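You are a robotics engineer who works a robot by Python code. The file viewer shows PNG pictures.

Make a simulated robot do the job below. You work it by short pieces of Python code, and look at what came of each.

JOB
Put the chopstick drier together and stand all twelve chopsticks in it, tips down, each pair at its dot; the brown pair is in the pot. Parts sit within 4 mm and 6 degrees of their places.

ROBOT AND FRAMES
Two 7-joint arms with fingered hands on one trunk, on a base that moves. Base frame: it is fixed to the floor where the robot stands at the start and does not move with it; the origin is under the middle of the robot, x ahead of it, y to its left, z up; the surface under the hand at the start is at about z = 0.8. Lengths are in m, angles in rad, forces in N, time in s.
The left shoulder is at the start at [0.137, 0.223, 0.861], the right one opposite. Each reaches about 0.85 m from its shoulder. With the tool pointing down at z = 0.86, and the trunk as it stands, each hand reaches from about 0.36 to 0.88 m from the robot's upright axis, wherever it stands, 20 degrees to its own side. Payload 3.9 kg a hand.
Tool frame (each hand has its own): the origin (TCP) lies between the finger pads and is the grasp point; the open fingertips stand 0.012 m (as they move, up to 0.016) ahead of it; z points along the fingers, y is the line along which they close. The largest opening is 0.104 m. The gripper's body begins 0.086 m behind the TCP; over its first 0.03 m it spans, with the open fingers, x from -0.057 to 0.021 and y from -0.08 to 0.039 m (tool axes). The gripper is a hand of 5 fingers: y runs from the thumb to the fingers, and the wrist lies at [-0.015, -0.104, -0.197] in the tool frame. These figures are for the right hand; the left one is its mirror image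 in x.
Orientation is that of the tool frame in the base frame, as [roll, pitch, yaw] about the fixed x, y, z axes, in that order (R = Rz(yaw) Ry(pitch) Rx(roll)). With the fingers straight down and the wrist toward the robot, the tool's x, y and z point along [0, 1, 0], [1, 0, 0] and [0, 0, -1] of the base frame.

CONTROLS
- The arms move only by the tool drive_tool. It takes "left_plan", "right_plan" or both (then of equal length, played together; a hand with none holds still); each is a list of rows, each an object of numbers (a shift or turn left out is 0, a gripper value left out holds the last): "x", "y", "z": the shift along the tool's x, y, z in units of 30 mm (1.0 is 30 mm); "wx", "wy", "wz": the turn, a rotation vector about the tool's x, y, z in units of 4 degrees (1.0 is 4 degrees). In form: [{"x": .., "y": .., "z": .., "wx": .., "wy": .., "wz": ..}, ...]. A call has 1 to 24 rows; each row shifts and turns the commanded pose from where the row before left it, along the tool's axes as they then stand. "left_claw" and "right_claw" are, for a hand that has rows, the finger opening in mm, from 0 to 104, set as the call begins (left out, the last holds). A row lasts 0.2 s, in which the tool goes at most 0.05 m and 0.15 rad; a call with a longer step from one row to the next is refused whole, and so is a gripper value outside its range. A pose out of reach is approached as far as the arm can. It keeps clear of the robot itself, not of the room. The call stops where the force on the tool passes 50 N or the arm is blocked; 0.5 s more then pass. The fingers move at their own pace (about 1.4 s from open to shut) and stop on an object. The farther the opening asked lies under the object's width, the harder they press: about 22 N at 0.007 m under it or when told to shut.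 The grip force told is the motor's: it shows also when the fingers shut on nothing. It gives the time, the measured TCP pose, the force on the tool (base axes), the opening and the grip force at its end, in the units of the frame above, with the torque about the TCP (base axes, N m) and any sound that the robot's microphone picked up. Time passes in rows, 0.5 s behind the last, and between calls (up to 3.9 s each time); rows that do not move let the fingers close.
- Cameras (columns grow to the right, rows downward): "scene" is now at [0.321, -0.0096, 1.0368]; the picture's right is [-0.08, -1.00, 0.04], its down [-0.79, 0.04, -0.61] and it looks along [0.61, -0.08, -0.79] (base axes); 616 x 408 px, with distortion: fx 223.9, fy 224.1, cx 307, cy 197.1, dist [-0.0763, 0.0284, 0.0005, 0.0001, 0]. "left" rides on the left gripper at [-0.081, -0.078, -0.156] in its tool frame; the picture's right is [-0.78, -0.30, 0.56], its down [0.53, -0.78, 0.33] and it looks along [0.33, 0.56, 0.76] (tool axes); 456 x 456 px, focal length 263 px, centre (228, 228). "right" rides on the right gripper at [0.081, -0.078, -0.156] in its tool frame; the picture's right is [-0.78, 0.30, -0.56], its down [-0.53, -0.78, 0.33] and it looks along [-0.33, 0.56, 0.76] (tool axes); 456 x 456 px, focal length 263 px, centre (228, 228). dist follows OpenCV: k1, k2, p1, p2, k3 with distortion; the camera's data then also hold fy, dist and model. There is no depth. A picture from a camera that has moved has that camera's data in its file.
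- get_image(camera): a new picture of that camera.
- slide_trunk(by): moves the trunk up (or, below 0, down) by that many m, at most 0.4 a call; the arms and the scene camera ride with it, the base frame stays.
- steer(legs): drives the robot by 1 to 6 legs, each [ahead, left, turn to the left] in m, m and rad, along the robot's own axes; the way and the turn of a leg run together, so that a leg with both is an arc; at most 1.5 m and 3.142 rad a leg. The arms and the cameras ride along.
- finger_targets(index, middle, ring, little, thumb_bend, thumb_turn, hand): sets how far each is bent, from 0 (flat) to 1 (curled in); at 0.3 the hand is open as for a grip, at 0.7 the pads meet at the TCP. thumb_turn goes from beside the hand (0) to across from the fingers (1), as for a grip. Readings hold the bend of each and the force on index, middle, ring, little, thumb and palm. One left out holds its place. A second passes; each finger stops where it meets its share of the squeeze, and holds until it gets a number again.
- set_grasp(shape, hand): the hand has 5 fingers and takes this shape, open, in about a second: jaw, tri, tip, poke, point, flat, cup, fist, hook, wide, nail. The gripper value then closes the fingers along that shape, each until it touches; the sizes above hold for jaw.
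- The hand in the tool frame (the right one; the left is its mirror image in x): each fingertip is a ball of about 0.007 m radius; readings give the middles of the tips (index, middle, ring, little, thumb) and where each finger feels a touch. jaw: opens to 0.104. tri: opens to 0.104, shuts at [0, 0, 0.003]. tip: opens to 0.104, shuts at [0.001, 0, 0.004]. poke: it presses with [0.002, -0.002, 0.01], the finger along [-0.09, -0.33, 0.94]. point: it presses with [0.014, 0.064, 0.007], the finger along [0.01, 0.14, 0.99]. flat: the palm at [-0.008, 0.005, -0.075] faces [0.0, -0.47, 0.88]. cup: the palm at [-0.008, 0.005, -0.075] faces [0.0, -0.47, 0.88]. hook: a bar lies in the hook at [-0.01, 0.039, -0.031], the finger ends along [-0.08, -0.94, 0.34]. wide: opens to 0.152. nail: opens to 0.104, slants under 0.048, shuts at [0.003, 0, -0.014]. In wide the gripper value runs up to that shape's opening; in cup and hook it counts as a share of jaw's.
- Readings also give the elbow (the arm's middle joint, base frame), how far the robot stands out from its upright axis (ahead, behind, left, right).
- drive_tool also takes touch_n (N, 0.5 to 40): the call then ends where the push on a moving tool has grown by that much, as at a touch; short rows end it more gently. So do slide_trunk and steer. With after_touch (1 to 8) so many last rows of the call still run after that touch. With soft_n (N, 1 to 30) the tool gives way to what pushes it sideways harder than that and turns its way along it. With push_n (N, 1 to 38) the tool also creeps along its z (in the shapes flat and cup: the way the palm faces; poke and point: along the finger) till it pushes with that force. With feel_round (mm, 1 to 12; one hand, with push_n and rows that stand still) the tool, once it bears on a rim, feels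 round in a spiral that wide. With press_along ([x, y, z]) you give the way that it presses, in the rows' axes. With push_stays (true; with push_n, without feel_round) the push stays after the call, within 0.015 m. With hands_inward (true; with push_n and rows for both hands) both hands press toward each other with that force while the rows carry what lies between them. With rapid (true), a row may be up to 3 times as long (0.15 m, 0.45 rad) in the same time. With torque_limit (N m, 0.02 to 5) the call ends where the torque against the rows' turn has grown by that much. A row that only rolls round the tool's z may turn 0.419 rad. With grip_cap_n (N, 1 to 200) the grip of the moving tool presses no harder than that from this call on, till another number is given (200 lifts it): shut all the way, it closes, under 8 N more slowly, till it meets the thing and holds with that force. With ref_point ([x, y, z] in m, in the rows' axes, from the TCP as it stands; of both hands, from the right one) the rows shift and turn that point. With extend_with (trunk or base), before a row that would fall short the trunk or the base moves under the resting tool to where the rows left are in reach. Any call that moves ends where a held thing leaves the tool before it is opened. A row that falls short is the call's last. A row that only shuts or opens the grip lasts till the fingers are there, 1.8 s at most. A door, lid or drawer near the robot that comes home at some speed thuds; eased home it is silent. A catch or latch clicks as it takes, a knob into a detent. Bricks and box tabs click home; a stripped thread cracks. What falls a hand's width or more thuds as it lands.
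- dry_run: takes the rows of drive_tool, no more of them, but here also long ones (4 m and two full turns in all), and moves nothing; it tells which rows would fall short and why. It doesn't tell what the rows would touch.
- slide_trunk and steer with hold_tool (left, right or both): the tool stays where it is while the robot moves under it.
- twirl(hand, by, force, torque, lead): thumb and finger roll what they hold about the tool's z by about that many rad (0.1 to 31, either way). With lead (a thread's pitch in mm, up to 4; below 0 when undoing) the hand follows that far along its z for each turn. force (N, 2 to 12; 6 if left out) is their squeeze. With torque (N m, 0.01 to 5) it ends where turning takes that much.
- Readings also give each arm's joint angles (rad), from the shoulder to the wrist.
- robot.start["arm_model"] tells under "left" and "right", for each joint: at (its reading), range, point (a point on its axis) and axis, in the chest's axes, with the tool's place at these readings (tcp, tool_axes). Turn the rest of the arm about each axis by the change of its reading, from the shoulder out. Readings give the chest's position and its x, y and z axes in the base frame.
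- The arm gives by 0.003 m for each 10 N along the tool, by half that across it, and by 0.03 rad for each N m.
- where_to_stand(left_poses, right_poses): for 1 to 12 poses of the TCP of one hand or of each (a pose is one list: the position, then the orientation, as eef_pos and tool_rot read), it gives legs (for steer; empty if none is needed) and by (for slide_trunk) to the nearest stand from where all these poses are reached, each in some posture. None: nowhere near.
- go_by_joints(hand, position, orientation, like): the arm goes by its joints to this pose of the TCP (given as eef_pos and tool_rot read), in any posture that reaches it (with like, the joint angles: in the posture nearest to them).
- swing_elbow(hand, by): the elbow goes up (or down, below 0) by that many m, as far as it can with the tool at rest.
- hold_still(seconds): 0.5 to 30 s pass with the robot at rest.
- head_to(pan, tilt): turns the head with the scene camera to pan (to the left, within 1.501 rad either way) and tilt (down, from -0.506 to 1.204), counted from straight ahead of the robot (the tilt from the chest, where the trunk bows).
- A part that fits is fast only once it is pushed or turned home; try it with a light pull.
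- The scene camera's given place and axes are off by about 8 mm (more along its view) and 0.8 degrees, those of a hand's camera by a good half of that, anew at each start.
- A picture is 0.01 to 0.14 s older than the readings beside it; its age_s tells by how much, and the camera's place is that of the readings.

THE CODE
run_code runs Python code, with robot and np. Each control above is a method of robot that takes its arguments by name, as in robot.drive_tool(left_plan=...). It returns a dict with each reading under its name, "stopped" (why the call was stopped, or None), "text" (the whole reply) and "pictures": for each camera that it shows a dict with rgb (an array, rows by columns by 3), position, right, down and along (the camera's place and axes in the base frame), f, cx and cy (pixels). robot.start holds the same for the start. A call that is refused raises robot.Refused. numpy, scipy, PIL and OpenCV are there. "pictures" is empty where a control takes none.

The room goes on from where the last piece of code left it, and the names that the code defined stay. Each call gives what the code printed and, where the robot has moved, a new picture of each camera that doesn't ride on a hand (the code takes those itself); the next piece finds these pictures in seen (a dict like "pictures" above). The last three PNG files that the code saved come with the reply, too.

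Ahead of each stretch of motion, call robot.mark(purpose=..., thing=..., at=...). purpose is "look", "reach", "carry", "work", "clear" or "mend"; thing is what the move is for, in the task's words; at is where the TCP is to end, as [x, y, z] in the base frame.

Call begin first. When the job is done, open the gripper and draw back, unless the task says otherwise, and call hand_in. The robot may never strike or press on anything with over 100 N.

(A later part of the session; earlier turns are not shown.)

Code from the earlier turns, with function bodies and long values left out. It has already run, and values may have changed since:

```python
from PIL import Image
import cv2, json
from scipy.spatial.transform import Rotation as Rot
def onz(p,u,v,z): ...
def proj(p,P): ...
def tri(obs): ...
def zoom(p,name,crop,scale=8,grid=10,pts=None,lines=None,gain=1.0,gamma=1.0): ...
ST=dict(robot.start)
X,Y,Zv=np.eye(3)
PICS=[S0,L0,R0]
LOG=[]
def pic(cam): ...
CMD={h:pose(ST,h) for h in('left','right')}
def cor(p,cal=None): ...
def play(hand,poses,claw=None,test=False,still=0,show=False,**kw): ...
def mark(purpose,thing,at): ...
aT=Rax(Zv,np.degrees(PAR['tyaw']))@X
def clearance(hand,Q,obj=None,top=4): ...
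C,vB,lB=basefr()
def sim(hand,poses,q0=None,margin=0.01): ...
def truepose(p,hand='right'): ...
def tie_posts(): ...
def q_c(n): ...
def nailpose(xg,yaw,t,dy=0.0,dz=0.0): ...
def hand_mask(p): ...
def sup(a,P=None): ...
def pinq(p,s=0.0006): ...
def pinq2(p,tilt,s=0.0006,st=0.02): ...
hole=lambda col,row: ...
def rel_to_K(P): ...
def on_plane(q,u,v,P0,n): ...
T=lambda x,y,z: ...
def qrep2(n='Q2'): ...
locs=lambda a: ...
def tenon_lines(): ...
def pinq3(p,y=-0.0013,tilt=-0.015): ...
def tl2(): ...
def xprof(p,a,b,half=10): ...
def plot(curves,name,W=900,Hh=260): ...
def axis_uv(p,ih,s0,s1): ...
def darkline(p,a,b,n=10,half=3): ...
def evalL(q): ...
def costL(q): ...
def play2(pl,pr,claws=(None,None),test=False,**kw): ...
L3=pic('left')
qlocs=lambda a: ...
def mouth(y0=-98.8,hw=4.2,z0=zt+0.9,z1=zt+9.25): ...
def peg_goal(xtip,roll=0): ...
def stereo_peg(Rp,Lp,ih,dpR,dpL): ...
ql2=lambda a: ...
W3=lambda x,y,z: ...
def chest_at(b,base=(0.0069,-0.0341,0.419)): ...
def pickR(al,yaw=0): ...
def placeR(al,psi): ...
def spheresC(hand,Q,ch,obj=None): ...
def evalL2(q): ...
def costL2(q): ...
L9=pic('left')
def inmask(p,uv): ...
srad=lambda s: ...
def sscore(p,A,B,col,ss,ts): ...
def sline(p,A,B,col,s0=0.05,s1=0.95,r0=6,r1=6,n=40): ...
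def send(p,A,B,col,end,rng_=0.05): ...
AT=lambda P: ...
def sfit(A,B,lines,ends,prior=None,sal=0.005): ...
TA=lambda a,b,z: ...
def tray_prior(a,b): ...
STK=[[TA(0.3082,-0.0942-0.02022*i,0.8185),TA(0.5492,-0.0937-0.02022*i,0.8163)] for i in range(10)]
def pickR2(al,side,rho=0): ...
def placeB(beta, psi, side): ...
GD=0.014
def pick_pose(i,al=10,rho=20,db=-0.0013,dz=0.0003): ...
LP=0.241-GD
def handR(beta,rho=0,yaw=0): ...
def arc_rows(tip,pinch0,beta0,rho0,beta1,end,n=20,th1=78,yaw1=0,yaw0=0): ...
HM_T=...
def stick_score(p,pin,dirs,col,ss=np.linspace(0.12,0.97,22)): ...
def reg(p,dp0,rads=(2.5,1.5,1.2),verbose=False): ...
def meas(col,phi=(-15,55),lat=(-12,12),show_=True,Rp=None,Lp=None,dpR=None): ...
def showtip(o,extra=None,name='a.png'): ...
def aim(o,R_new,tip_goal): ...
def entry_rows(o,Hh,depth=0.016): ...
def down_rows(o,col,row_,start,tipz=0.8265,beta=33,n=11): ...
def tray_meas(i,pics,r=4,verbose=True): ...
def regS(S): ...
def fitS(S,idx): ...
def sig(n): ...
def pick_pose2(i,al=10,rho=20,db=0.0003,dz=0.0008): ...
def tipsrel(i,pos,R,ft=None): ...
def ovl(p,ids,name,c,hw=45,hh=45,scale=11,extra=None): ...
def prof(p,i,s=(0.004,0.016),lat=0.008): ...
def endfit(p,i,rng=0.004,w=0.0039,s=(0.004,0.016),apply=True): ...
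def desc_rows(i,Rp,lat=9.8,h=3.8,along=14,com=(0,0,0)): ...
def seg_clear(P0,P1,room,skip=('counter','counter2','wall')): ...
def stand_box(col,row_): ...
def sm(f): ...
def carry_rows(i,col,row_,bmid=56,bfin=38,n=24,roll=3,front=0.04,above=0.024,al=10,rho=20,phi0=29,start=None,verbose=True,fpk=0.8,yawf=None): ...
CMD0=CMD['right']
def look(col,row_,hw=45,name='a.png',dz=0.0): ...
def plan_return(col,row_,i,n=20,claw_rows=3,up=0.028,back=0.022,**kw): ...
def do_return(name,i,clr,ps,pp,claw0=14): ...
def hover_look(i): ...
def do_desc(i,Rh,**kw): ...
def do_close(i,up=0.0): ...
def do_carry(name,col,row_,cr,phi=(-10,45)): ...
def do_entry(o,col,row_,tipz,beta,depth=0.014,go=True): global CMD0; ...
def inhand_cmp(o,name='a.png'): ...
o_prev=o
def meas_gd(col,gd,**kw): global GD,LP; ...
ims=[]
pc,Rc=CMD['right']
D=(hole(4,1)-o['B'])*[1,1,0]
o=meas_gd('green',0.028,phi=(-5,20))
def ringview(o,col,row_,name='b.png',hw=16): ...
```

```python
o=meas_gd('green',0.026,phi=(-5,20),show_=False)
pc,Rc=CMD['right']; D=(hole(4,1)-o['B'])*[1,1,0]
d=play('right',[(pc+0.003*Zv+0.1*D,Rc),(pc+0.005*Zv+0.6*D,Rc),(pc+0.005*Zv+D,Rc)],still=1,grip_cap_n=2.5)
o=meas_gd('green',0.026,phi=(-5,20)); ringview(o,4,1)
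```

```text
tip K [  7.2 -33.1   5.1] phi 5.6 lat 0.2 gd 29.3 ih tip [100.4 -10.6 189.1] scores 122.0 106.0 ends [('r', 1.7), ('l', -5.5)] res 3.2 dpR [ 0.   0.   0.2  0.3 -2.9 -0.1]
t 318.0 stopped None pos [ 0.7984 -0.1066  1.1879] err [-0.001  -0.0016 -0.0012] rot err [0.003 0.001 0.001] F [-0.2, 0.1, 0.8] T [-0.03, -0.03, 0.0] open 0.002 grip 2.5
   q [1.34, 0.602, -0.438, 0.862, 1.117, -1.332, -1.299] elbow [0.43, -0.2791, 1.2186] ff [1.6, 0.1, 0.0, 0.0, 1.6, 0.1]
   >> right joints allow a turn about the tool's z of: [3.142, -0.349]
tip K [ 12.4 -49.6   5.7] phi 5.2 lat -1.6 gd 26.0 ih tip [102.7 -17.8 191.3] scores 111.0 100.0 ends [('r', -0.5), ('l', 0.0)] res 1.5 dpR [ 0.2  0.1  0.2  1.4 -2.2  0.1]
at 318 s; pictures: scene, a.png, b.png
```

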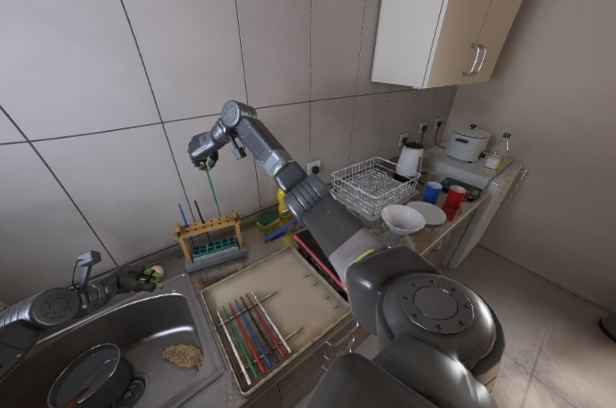

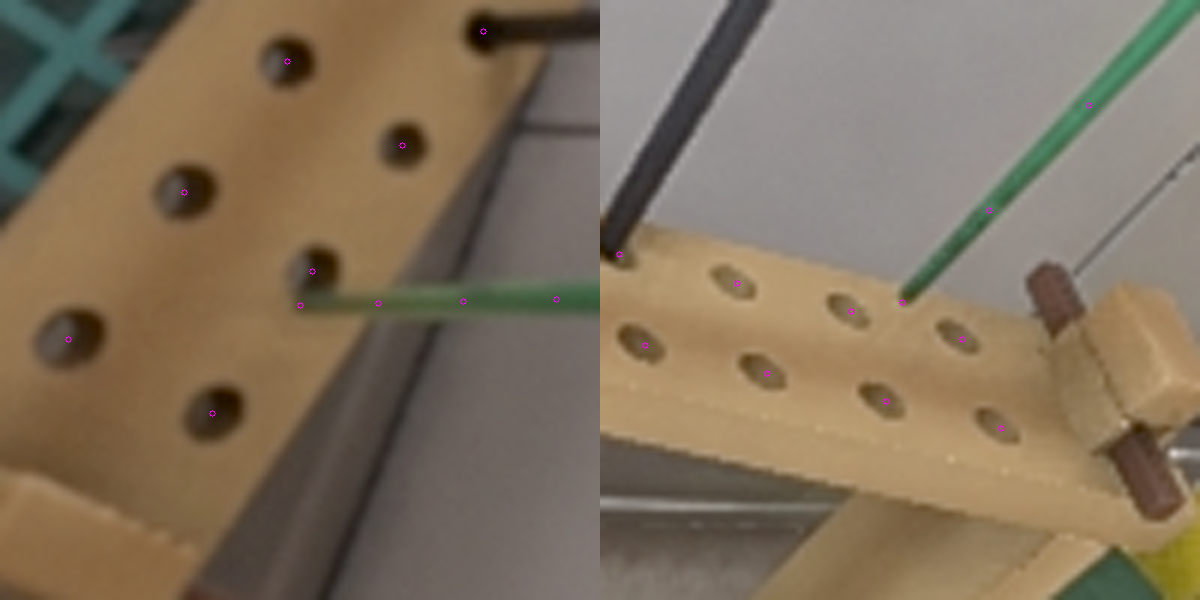

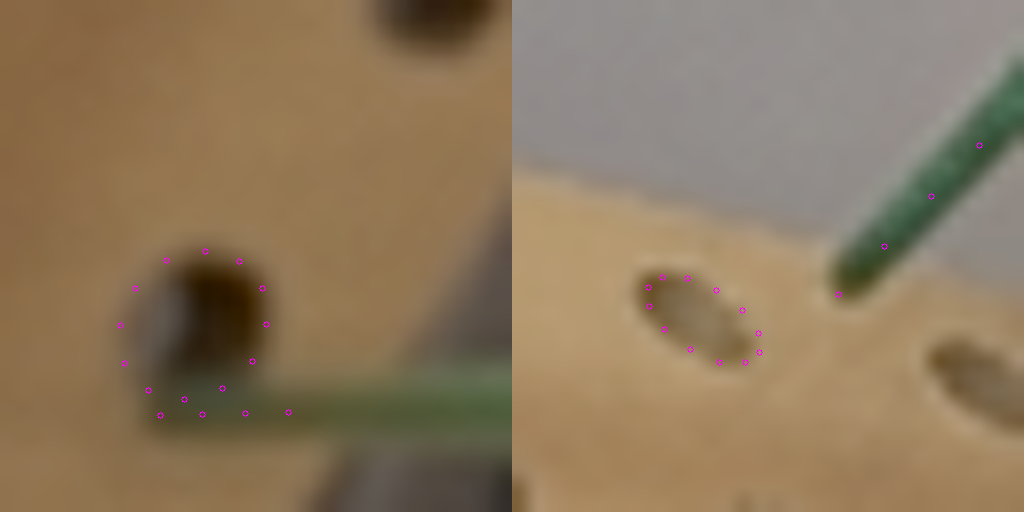

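```python
o1=o; o=meas_gd('green',0.026,phi=(-5,20),show_=False)
print((o['B']-o1['B'])*1e3)
def entry_rows(o,Hh,depth=0.016,lead=0.0006):
    pc,Rc=CMD['right']; e=o['e']; ent=Hh-0.003*(e/(-e[2]))*[1,1,0]+lead*vB
    h=o['B'][2]-Hh[2]; tip=lambda z:ent+e/(-e[2])*(-z)
    dv=np.linalg.norm(tip(h)-o['B']); h1=min(h,0.004)
    if dv>0.004: hs=[h-0.15*(h-h1),h1+0.45*(h-h1),h1,0.6*h1]; fs=[0.4,0.85,1.0,1.0]
    else: hs=[h1+0.6*(h-h1),0.7*h1]; fs=[0.8,1.0]
    T_=[tip(z)-(1-f)*(tip(h)-o['B']) for z,f in zip(hs,fs)]+[tip(z) for z in(-0.001,-0.006,-depth)]
    return [(pc+t-o['B'],Rc) for t in T_]
if np.linalg.norm(o['B']-o1['B'])<0.0012:
    CMD0=CMD['right']; er_=entry_rows(o,hole(4,1),depth=0.012); dn=down_rows(o,4,1,er_[-1],tipz=0.834,beta=33)
    Q,e_=sim('right',er_+dn); print(e_.max(),Q[-1].round(2),dn[-1][0],clearance('right',Q[-1:],None,3))
    d=play('right',er_); look(4,1,name='b.png'); inhand_cmp(o)
```

```text
tip K [ 12.4 -49.7   5.9] phi 5.3 lat -1.6 gd 26.1 ih tip [102.7 -17.8 191.3] scores 112.0 94.0 ends [('r', -0.7), ('l', 0.0)] res 1.6 dpR [ 0.1  0.1  0.3  1.2 -2.4  0.3]
[-0.082  -0.0172  0.1836]
1.3647455505062235e-12 [ 1.2   0.53 -0.39  0.61  1.18 -1.09 -1.57] [ 0.8267 -0.1059  1.0523] [(0.011, 's2b', 'hand1', 0), (0.065, 's0b', 'hand1', 0), (0.068, 'postR', 'hand0', 0)]
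t 319.8 stopped None pos [ 0.8023 -0.0981  1.1707] err [-0.0007 -0.0001 -0.0005] rot err [0.003 0.001 0.   ] F [-1.0, 0.2, 0.2] T [0.01, -0.01, 0.03] open 0.002 grip 2.3
   q [1.312, 0.588, -0.438, 0.857, 1.112, -1.299, -1.306] elbow [0.4289, -0.2752, 1.2112] ff [1.6, 0.1, 0.0, 0.0, 1.5, 0.0]
   >> right joints allow a turn about the tool's z of: [3.142, -0.349]
at 320 s; pictures: scene, b.png, a.png
```

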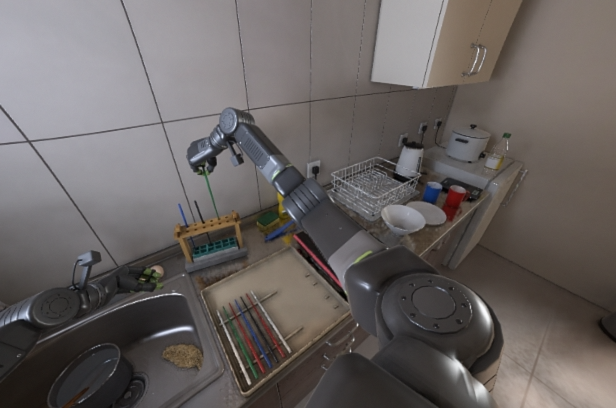

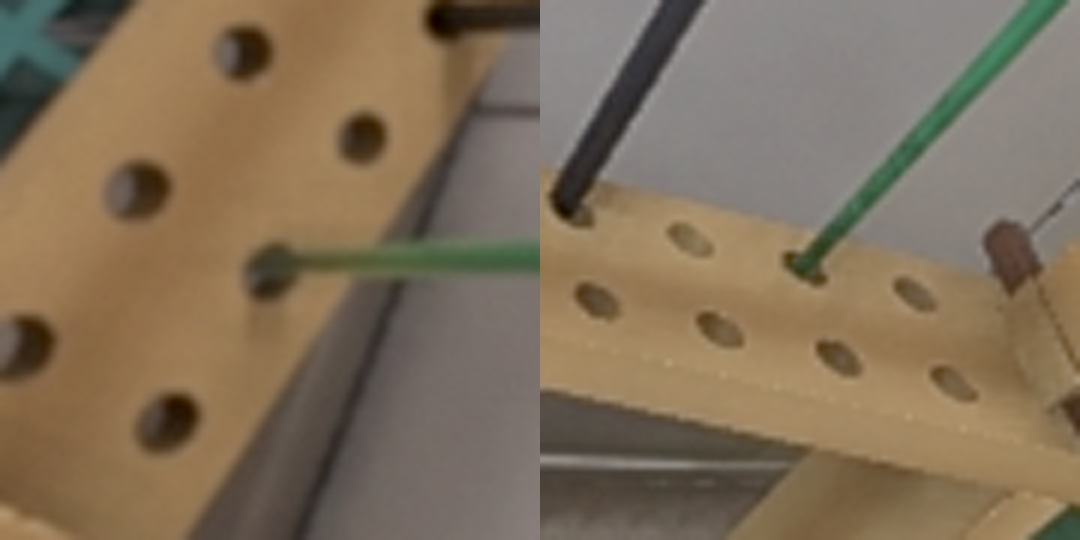

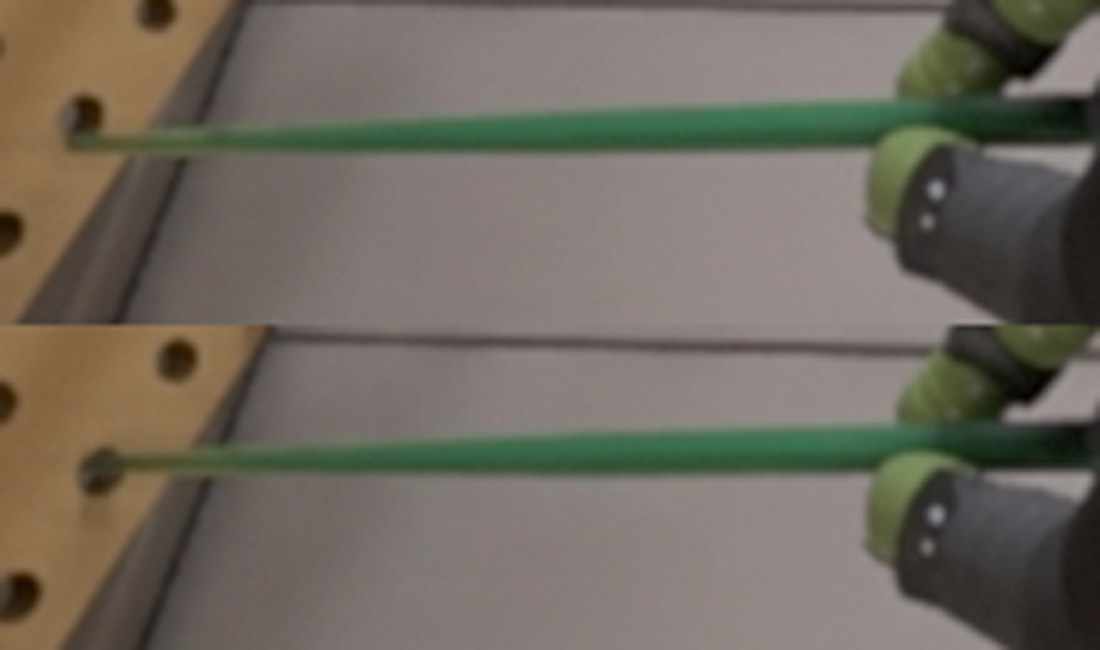

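```python
mark('carry','green chopstick',dn[-1][0])
d=play('right',dn,grip_cap_n=1.3)
Rp,Lp=look(4,1,hw=100,dz=-0.04)
print(ST['right_fingertips'][0],ST['right_fingertips'][4],d.get('right_touch'))
clr,ps,pp=plan_return(4,1,6)
```

```text
t 322.3 stopped None pos [ 0.8261 -0.1046  1.0528] err [-0.0006  0.0013  0.0005] rot err [ 0.001 -0.004  0.002] F [0.0, -0.2, 1.0] T [0.02, -0.03, 0.0] open 0.0017 grip 1.3
   q [1.176, 0.536, -0.374, 0.649, 1.171, -1.094, -1.559] elbow [0.4212, -0.2666, 1.1731] ff [0.9, 0.0, 0.0, 0.0, 1.0, 0.0]
   >> right joints allow a turn about the tool's z of: [2.967, -0.175]
[0.0013, 0.0064, 0.0034] [0.001, -0.0078, 0.003] [[0.001, 0.0038, 0.0038], None, None, None, [0.0007, -0.003, 0.0037]]
cost 0.62 {'err': 0.0, 'margin': 0.531, 'dp': 0.035, 'dw': 0.059, 'dq': 0.11, 'length': 0.516, 'turn': 0.577, 'clear': 0.003} q end [-0.56  0.64  0.26  1.98  1.66 -1.11 -1.56] x [-0.13 -0.02 -0.08  0.21  0.02  0.12 -0.06  0.12 -0.01  0.12]
   tcp [[0.79, -0.11, 1.07], [0.71, -0.12, 1.03], [0.63, -0.13, 0.98], [0.53, -0.15, 0.94], [0.42, -0.16, 0.88]] elbow z [1.15 1.11 1.08 1.06 1.04 1.03 1.03] [(0.003, 'counter', 'hand0', 19), (0.004, 's4b', 'hand0', 0), (0.039, 's2b', 'hand0', 0)]
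[(0.004, 's4b', 'hand0', 0), (0.039, 's2b', 'hand0', 0), (0.06, 'postR', 'hand0', 3), (0.066, 'pegR', 'hand0', 3)] j6 max -1.11
at 322 s; pictures: scene, a.png
```

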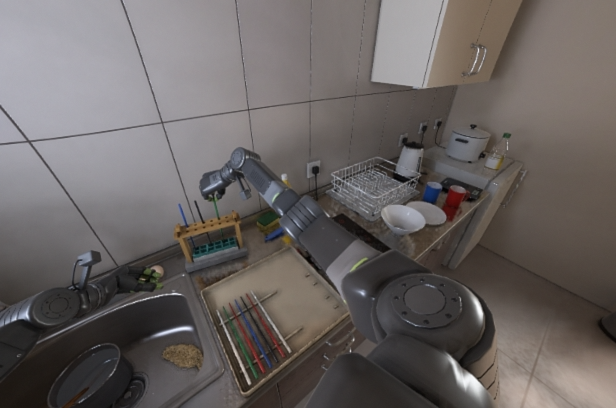

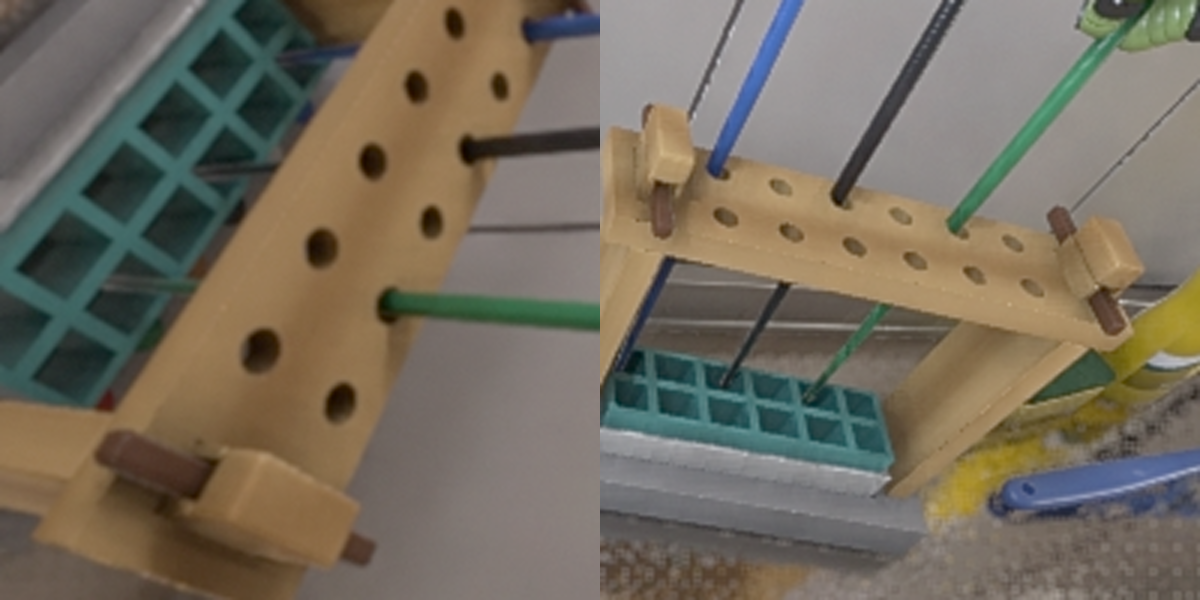

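```python
Rh,Lh,dl=do_return('green',6,clr,ps,pp)
```

```text
t 324.9 stopped None pos [ 0.8049 -0.1044  1.079 ] err [ 0.0001 -0.0002 -0.0013] rot err [ 0.001 -0.004  0.002] F [1.1, 0.2, -0.6] T [0.01, -0.02, 0.0] open 0.0131 grip 0.0
   q [1.11, 0.597, -0.372, 0.885, 1.15, -1.161, -1.396] elbow [0.4131, -0.2836, 1.1566] ff [0.0, 0.1, 0.0, 0.0, 0.0, 0.1]
   >> right joints allow a turn about the tool's z of: [3.142, -0.349]
t 329.9 stopped None pos [ 0.3516 -0.1702  0.8432] err [ 0.     -0.0002 -0.001 ] rot err [ 0.002  0.001 -0.002] F [-0.1, 0.0, -0.4] T [0.03, 0.02, -0.03] open 0.0106 grip 0.1
   q [-0.555, 0.639, 0.257, 1.977, 1.656, -1.108, -1.559] elbow [0.0799, -0.4632, 1.0336] ff [0.0, 0.0, 0.0, 0.1, 0.1, 0.1]
   >> right joints allow a turn about the tool's z of: [1.571, -3.84]
3 blue perp -0.6 half width 3.9 -> left -1.0 mm score 4.4
4 black perp -0.4 half width 3.8 -> left -0.6 mm score 5.0
5 red perp -0.1 half width 3.7 -> left -0.1 mm score 4.7
6 white perp -0.4 half width 4.2 -> left -0.5 mm score 4.8
pic-cmd [ 0.   0.5 -1.2] read-cmd [ 0.  -0.2 -1. ] [[15.0, 9.1, 24.3], [15.6, -12.7, 18.1]] [0.0012, 0.0108, 0.0042] [0.0003, -0.0118, 0.0027]
at 330 s; pictures: scene, a.png, b.png
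```

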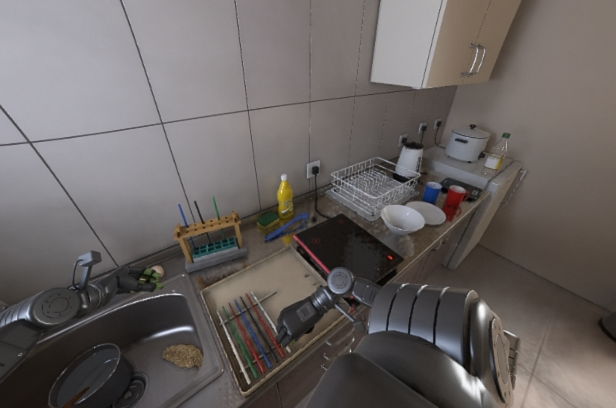

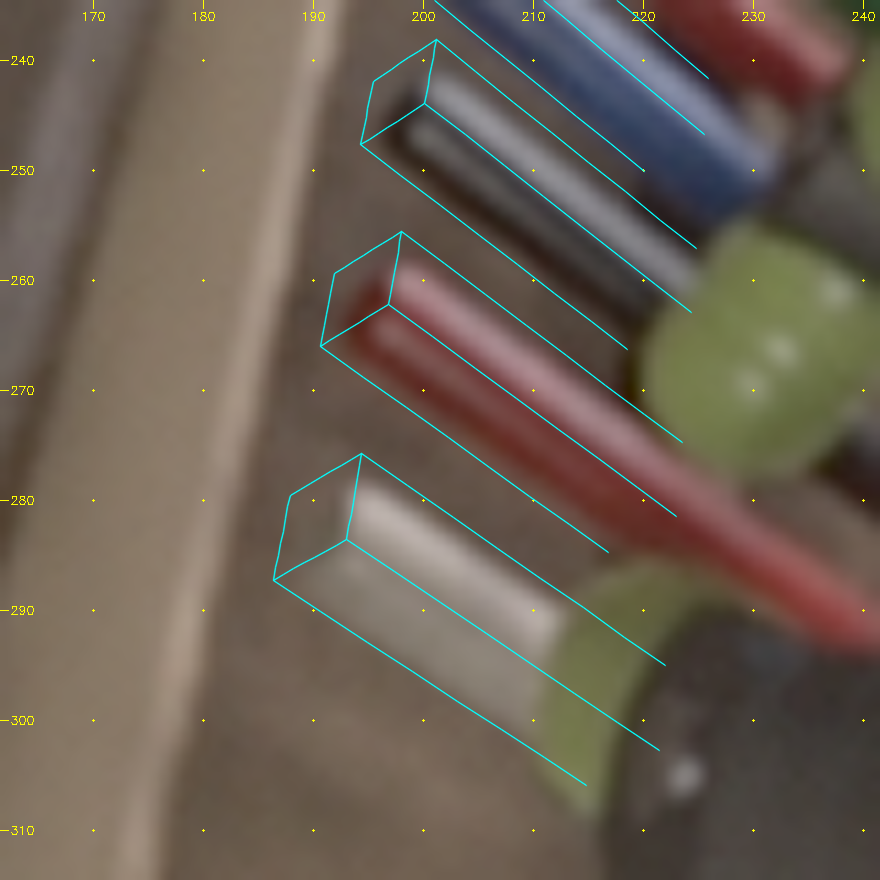

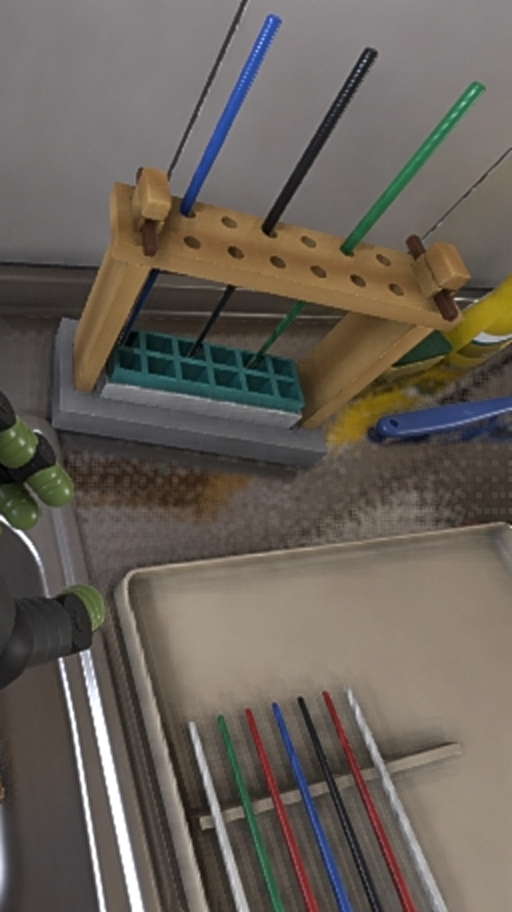

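```python
Rd,Ld=do_desc(6,Rh,lat=9.2,h=4.0,com=(-1.3,0.3,0.3))
```

```text
shift [  0.3  -0.2 -20.6] thumb then [ 14.6 -12.6  -2.2]
t 331.3 stopped None pos [ 0.3536 -0.1693  0.8233] err [ 0.0019  0.0009 -0.0003] rot err [ 0.002  0.001 -0.002] F [0.1, 0.8, -0.1] T [0.01, 0.01, 0.04] open 0.01 grip 0.0
   q [-0.534, 0.618, 0.222, 1.916, 1.651, -1.103, -1.613] elbow [0.0819, -0.4577, 1.0271] ff [0.0, 0.0, 0.0, 0.0, 0.0, 0.0]
   >> right joints allow a turn about the tool's z of: [1.571, -3.84]
[[13.9, 9.3, 5.4], [14.5, -12.5, -0.8]] None
at 331 s; pictures: scene, a.png, b.png
```

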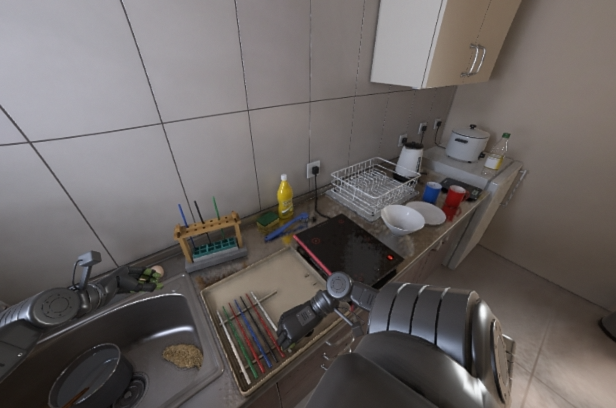

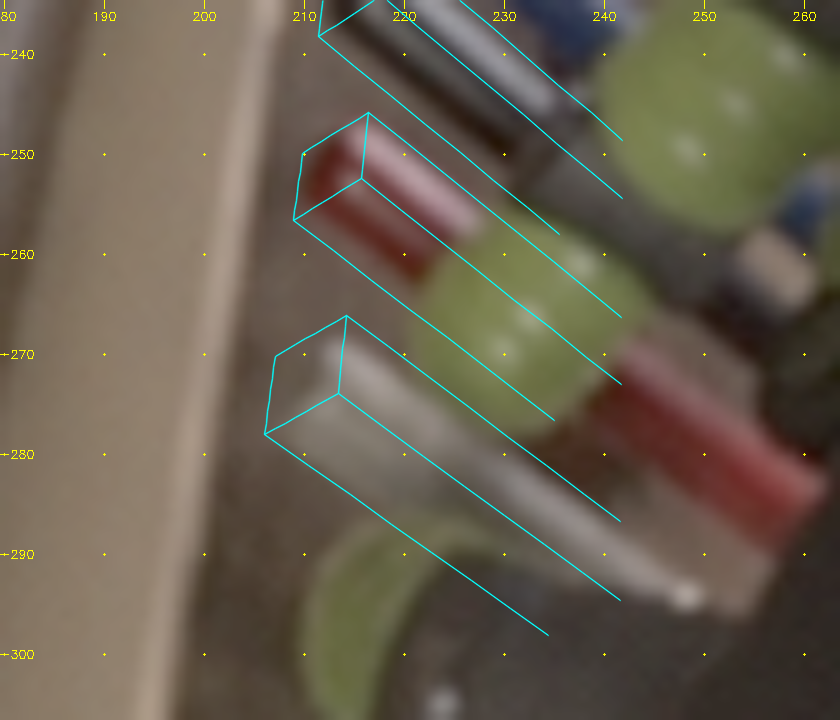

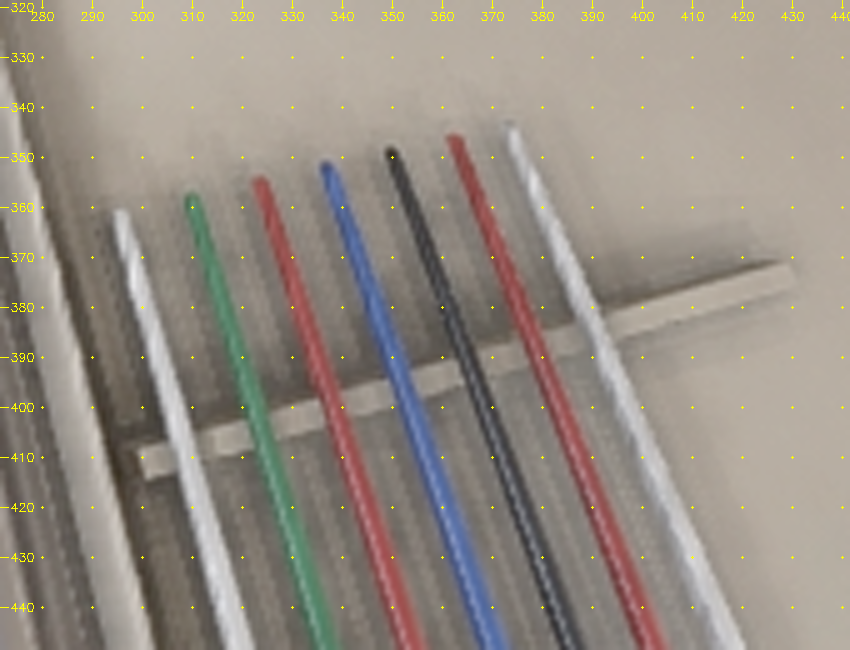

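```python
_=do_close(6,up=-0.0005)
cr=carry_rows(6,1,1,bmid=60,bfin=39,phi0=35,front=0.025,above=0.024)
play('right',cr,test=True)
```

```text
t 332.8 stopped None pos [ 0.3534 -0.1695  0.8234] err [0.0017 0.0007 0.0003] rot err [-0.002  0.002 -0.003] F [0.8, 1.6, 0.6] T [0.0, 0.02, -0.03] open 0.0033 grip 3.2
   q [-0.534, 0.618, 0.223, 1.918, 1.649, -1.103, -1.613] elbow [0.0806, -0.4552, 1.0276] ff [3.4, 0.0, 0.0, 0.0, 3.5, 0.0]
   >> right joints allow a turn about the tool's z of: [1.571, -3.84]
[0.0016, 0.0091, 0.0042] [0.0002, -0.0086, 0.0029] [[13.3, 7.6, 4.8], [14.3, -9.6, 0.2]] [[0.0015, 0.0044, 0.0031], None, None, None, [0.0003, -0.0025, 0.0052]]
phimax 22 end phi 1 tip K [-61.6  43.3  23.4] min clear (0.03828163540680584, 'plate')
phimax 29 end phi 8 tip K [-34.   43.1  25.5] min clear (0.020610319560624073, 'plate')
phimax 42 end phi 21 tip K [15.8 42.4 38.2] min clear (0.00819253250621393, 's2b')
err 0.0000 margin 0.19 dq 0.19 dw 0.109 dp 0.034 q end [ 1.24  0.5  -0.44  1.22  0.91 -1.33 -1.01] j6 max -1.09 beta [10, 10, 10, 10, 10, 11, 13, 16, 21, 26, 32, 38, 44, 49, 54, 57, 59, 60, 56, 50, 44, 40, 39, 39]
24 rows: every row is in reach
at 333 s; pictures: scene, a.png, b.png
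```

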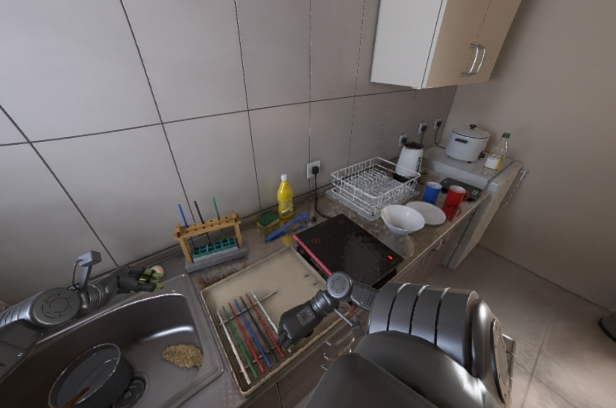

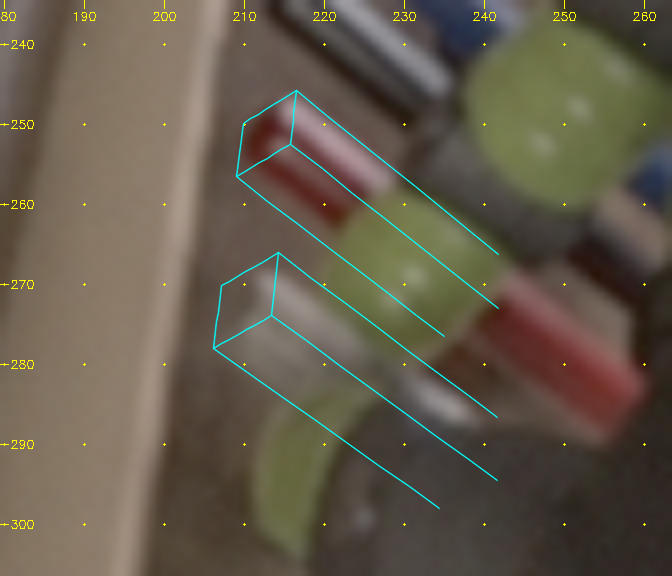

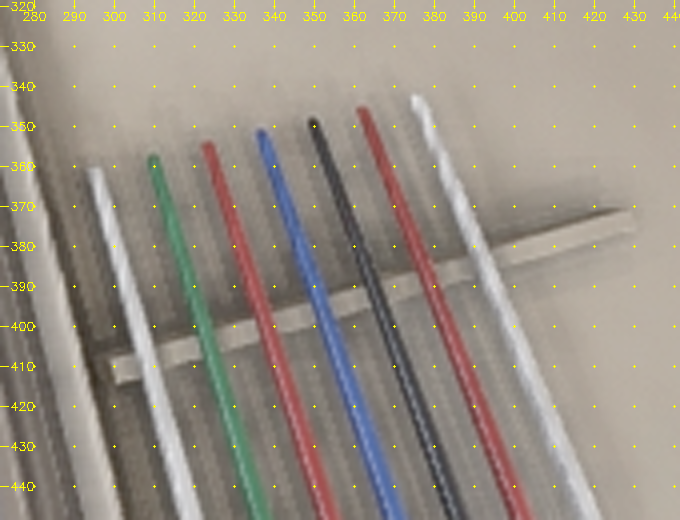

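```python
cr=carry_rows(6,1,1,bmid=60,bfin=39,phi0=39,front=0.03,above=0.024)
o=do_carry('white',1,1,cr)
```

```text
phimax 22 end phi 1 tip K [-81.9  43.4  19.1] min clear (0.05588502965980452, 'plate')
phimax 29 end phi 8 tip K [-54.2  43.2  21.2] min clear (0.03074525955635709, 'plate')
phimax 42 end phi 21 tip K [-4.4 42.4 33.9] min clear (0.02269248989870762, 's0b')
err 0.0000 margin 0.17 dq 0.18 dw 0.109 dp 0.033 q end [ 1.18  0.51 -0.43  1.34  0.9  -1.37 -0.94] j6 max -1.09 beta [10, 10, 10, 10, 10, 11, 13, 16, 21, 26, 32, 38, 44, 49, 54, 57, 59, 60, 56, 50, 44, 40, 39, 39]
t 335.3 stopped stopped in row 11 (right hand): the held thing left the tool; the commanded pose is now the measured one pos [ 0.4325 -0.1579  0.9851] err [-0.2925 -0.1491 -0.2237] rot err [-0.065  0.337  0.234] F [-0.5, -0.6, 0.4] T [-0.01, -0.01, -0.02] open 0.0 grip 1.5
   q [-0.206, 0.995, 0.204, 2.279, 1.351, -1.223, -0.902] elbow [0.2106, -0.4911, 1.0888] ff [0.0, 0.0, 0.0, 0.0, 0.1, 0.0]
   >> right joints allow a turn about the tool's z of: [0.873, -3.665]
   >> stopped in row 11 (right hand): the held thing left the tool; the commanded pose is now the measured one
[0.0008, 0.0066, 0.0045] [0.0, -0.0055, 0.0034] None
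tip K [-401.2 -129.1 -206.6] phi -9.2 lat -0.8 gd 14.0 ih tip [109.2   2.8 203.2] scores -15.0 0.0 ends [] res 2.6 dpR [ 0.8  0.5 -0.4  2.1 -1.1  0.8]
hole K [13.9 42.2]
at 335 s; pictures: scene, a.png, b.png
```

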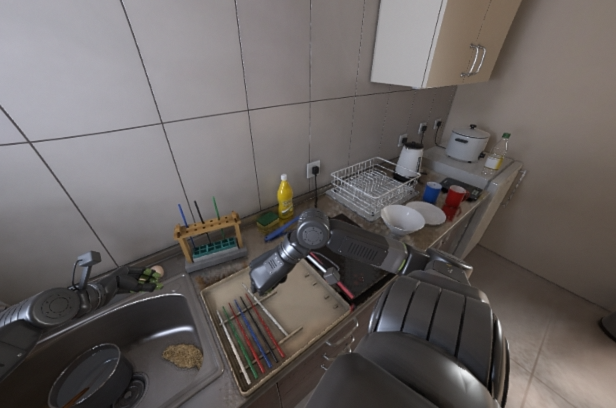

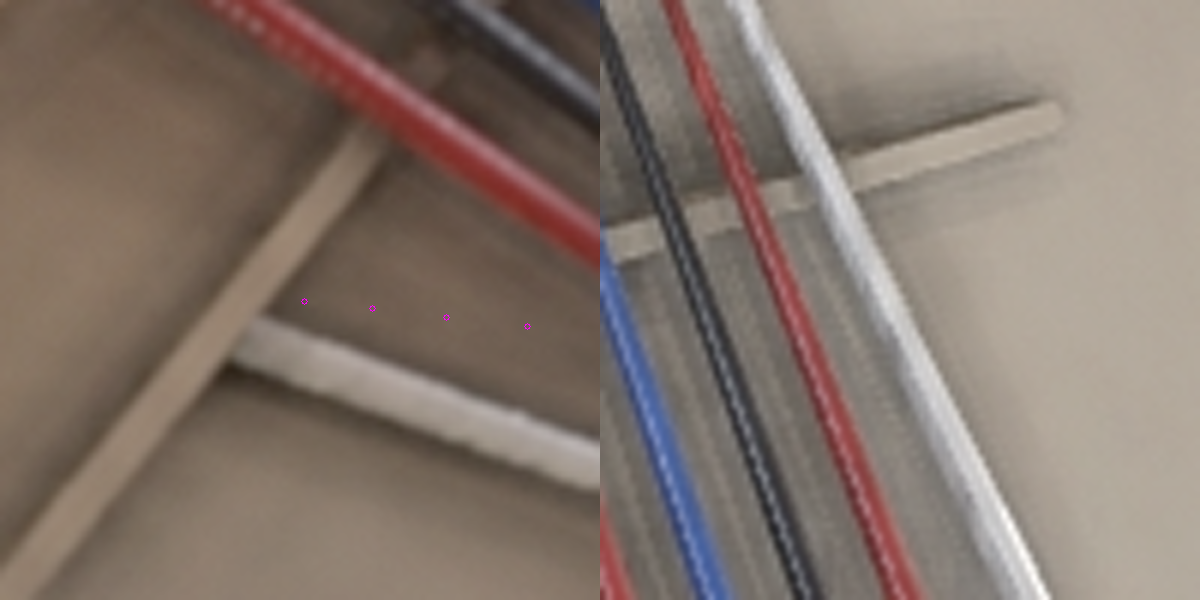

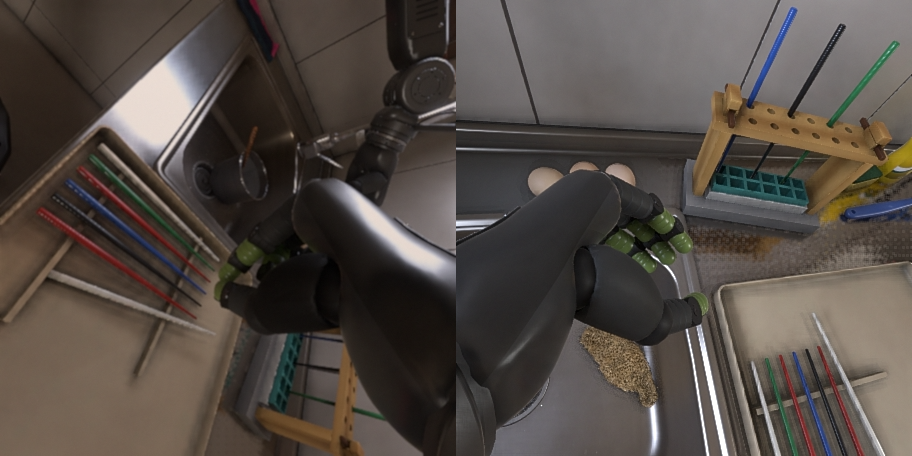

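```python
Rw=pic('right'); Lw=pic('left'); Sw=pic('scene'); regS(Sw); Lw['masks']=[L3['masks'][0]]; reg(Lw,L9['dp'],(1.5,1.2)); Rw['masks']=[HM_T]
zoom(cor(Rw),'a.png',(20,170,240,390),5,grid=20,gamma=0.7,lines=[tuple(STK[i]) for i in range(6)])
zoom(cor(Lw),'b.png',(280,296,456,456),6,grid=20,gamma=0.9,lines=[tuple(STK[i]) for i in range(6)])
cl=[(k,p['st']['time'],p['st']['right_grasp_force']) for k,p in enumerate(PICS) if p['cam']=='right' and p['st']['time']>240 and p['st']['right_grasp_force']>2 and p['position'][2]<1.0]
print(cl)
```

```text
[(171, 257.0, 5.9), (174, 258.9, 2.2), (199, 284.2, 3.0), (210, 306.6, 3.1), (236, 332.8, 3.2)]
at 335 s; pictures: a.png, b.png
```

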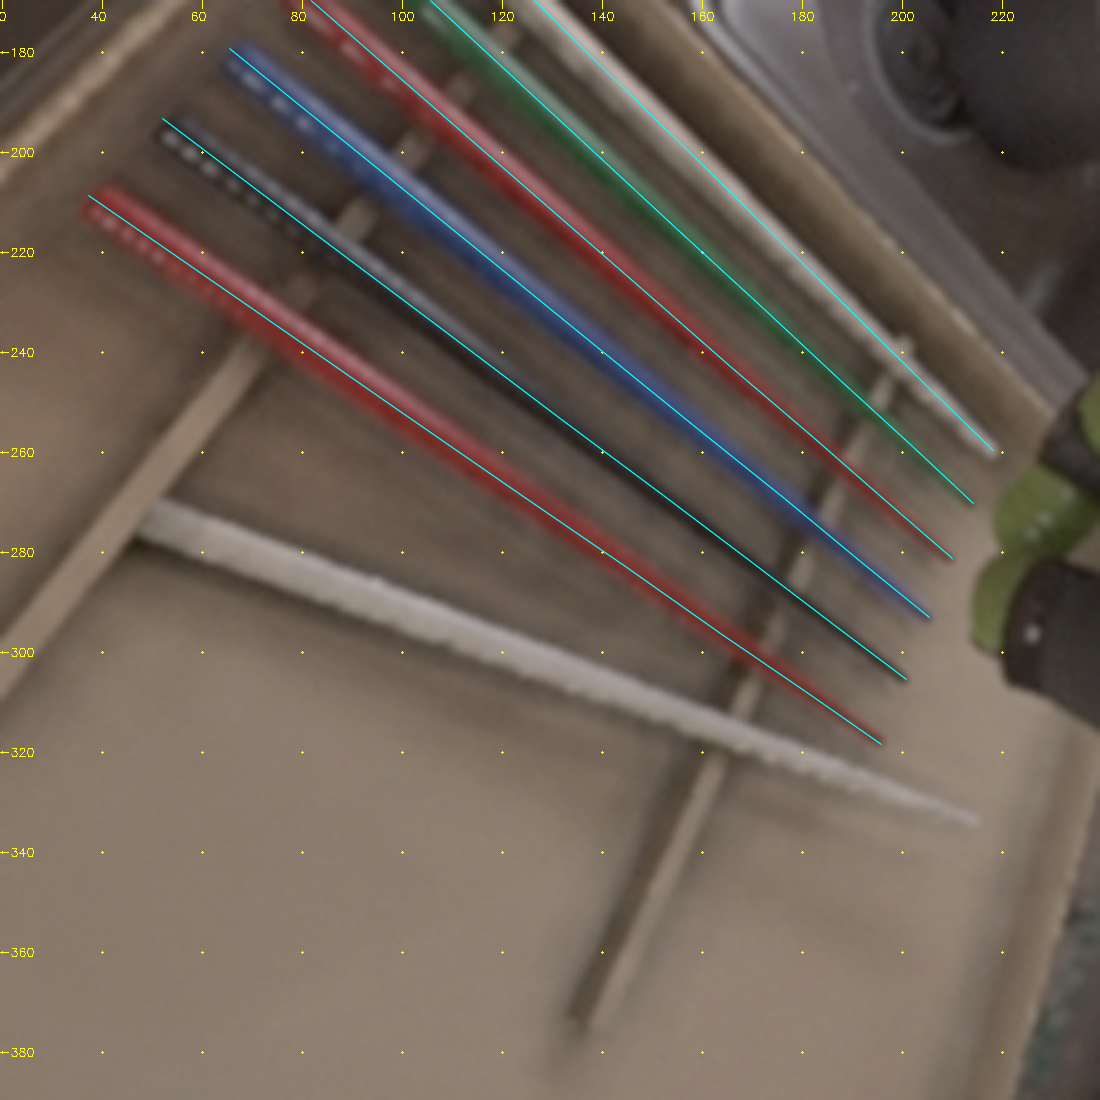

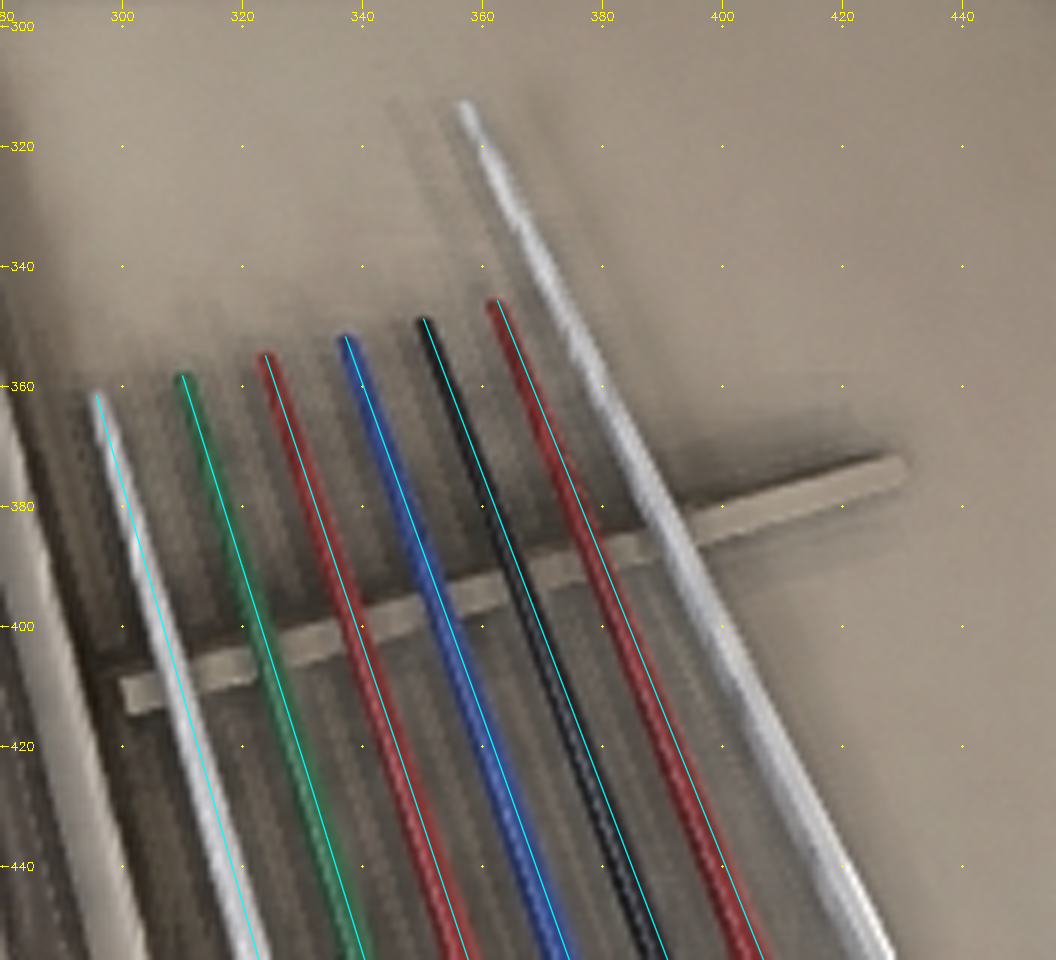

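```python
B=tri([(cor(Rw),215.5,334.1),(cor(Lw),356.7,312.3)]); B=B[0] if isinstance(B,tuple) else B
A=onz(cor(Rw),47.5,273.3,0.8085); print(AT(A),AT(B),np.linalg.norm(B-A))
e=(B-A)/np.linalg.norm(B-A); A=B-0.241*e
pr=lambda a,b:[(a[2]-0.8085)/0.0007,(np.linalg.norm(b-a)-0.241)/0.001]
for rr in(3,1.5):
    ls=[sline(Rw,A,B,'white',s0=0.08,s1=0.97,r0=rr,r1=rr),sline(Lw,A,B,'white',s0=0.4,s1=0.97,r0=rr,r1=rr)]
    es=[m for m in(send(p,A,B,'white',1,0.03) for p in(Rw,Lw)) if m]
    A,B=sfit(A,B,ls,es,prior=pr); print(AT(A),AT(B),[m['off'] for m in ls],sfit.r.round(1))
STK[6]=[A,B]
zoom(cor(Rw),'a.png',(20,230,240,360),5,grid=20,gamma=0.7,lines=[(A,B)])
ims=[]
for k in(174,199,210,236):
    p=PICS[k]; ft=np.array(p['st']['right_fingertips']); pos,R=truepose(p); mid=(ft[0]+ft[4])/2; ax=R.T@aT
    ls=[(pos+R@(mid+[0,0,dz]-0.02*ax),pos+R@(mid+[0,0,dz]+0.025*ax)) for dz in(0,)]
    ims.append(zoom(cor(p),None,(198,255,248,305),11,grid=0,gamma=0.55,lines=ls)); print(k,ft[0],ft[4])
Image.fromarray(np.vstack([np.hstack(ims[:2]),np.hstack(ims[2:])])).save('b.png')
```

```text
[ 0.3527 -0.237   0.8085] [ 0.5905 -0.2     0.8249] 0.24115432360060993
[ 0.3525 -0.2356  0.8082] [ 0.5903 -0.2002  0.8237] [(np.float64(-1.2), np.float64(0.2)), (np.float64(-1.0), np.float64(-0.5))] [ 0.2  0.2 -0.5 -0.1  1.  -0.6 -0.   0.  -0.  -0.  -0.  -0.  -0.1 -0.5 -0. ]
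[ 0.3525 -0.2356  0.8082] [ 0.5903 -0.2002  0.8237] [(np.float64(0.0), np.float64(0.1)), (np.float64(-0.1), np.float64(-0.0))] [ 0.2  0.2 -0.5 -0.1  0.9 -0.5 -0.   0.   0.   0.  -0.  -0.   0.  -0.4 -0. ]
174 [0.0009 0.0079 0.0054] [ 0.0017 -0.0109  0.0029]
199 [0.0015 0.0091 0.0044] [-0.0001 -0.009   0.0027]
210 [0.001  0.0085 0.004 ] [ 0.     -0.0101  0.0023]
236 [0.0016 0.0091 0.0042] [ 0.0002 -0.0086  0.0029]
at 335 s; pictures: a.png, b.png
```

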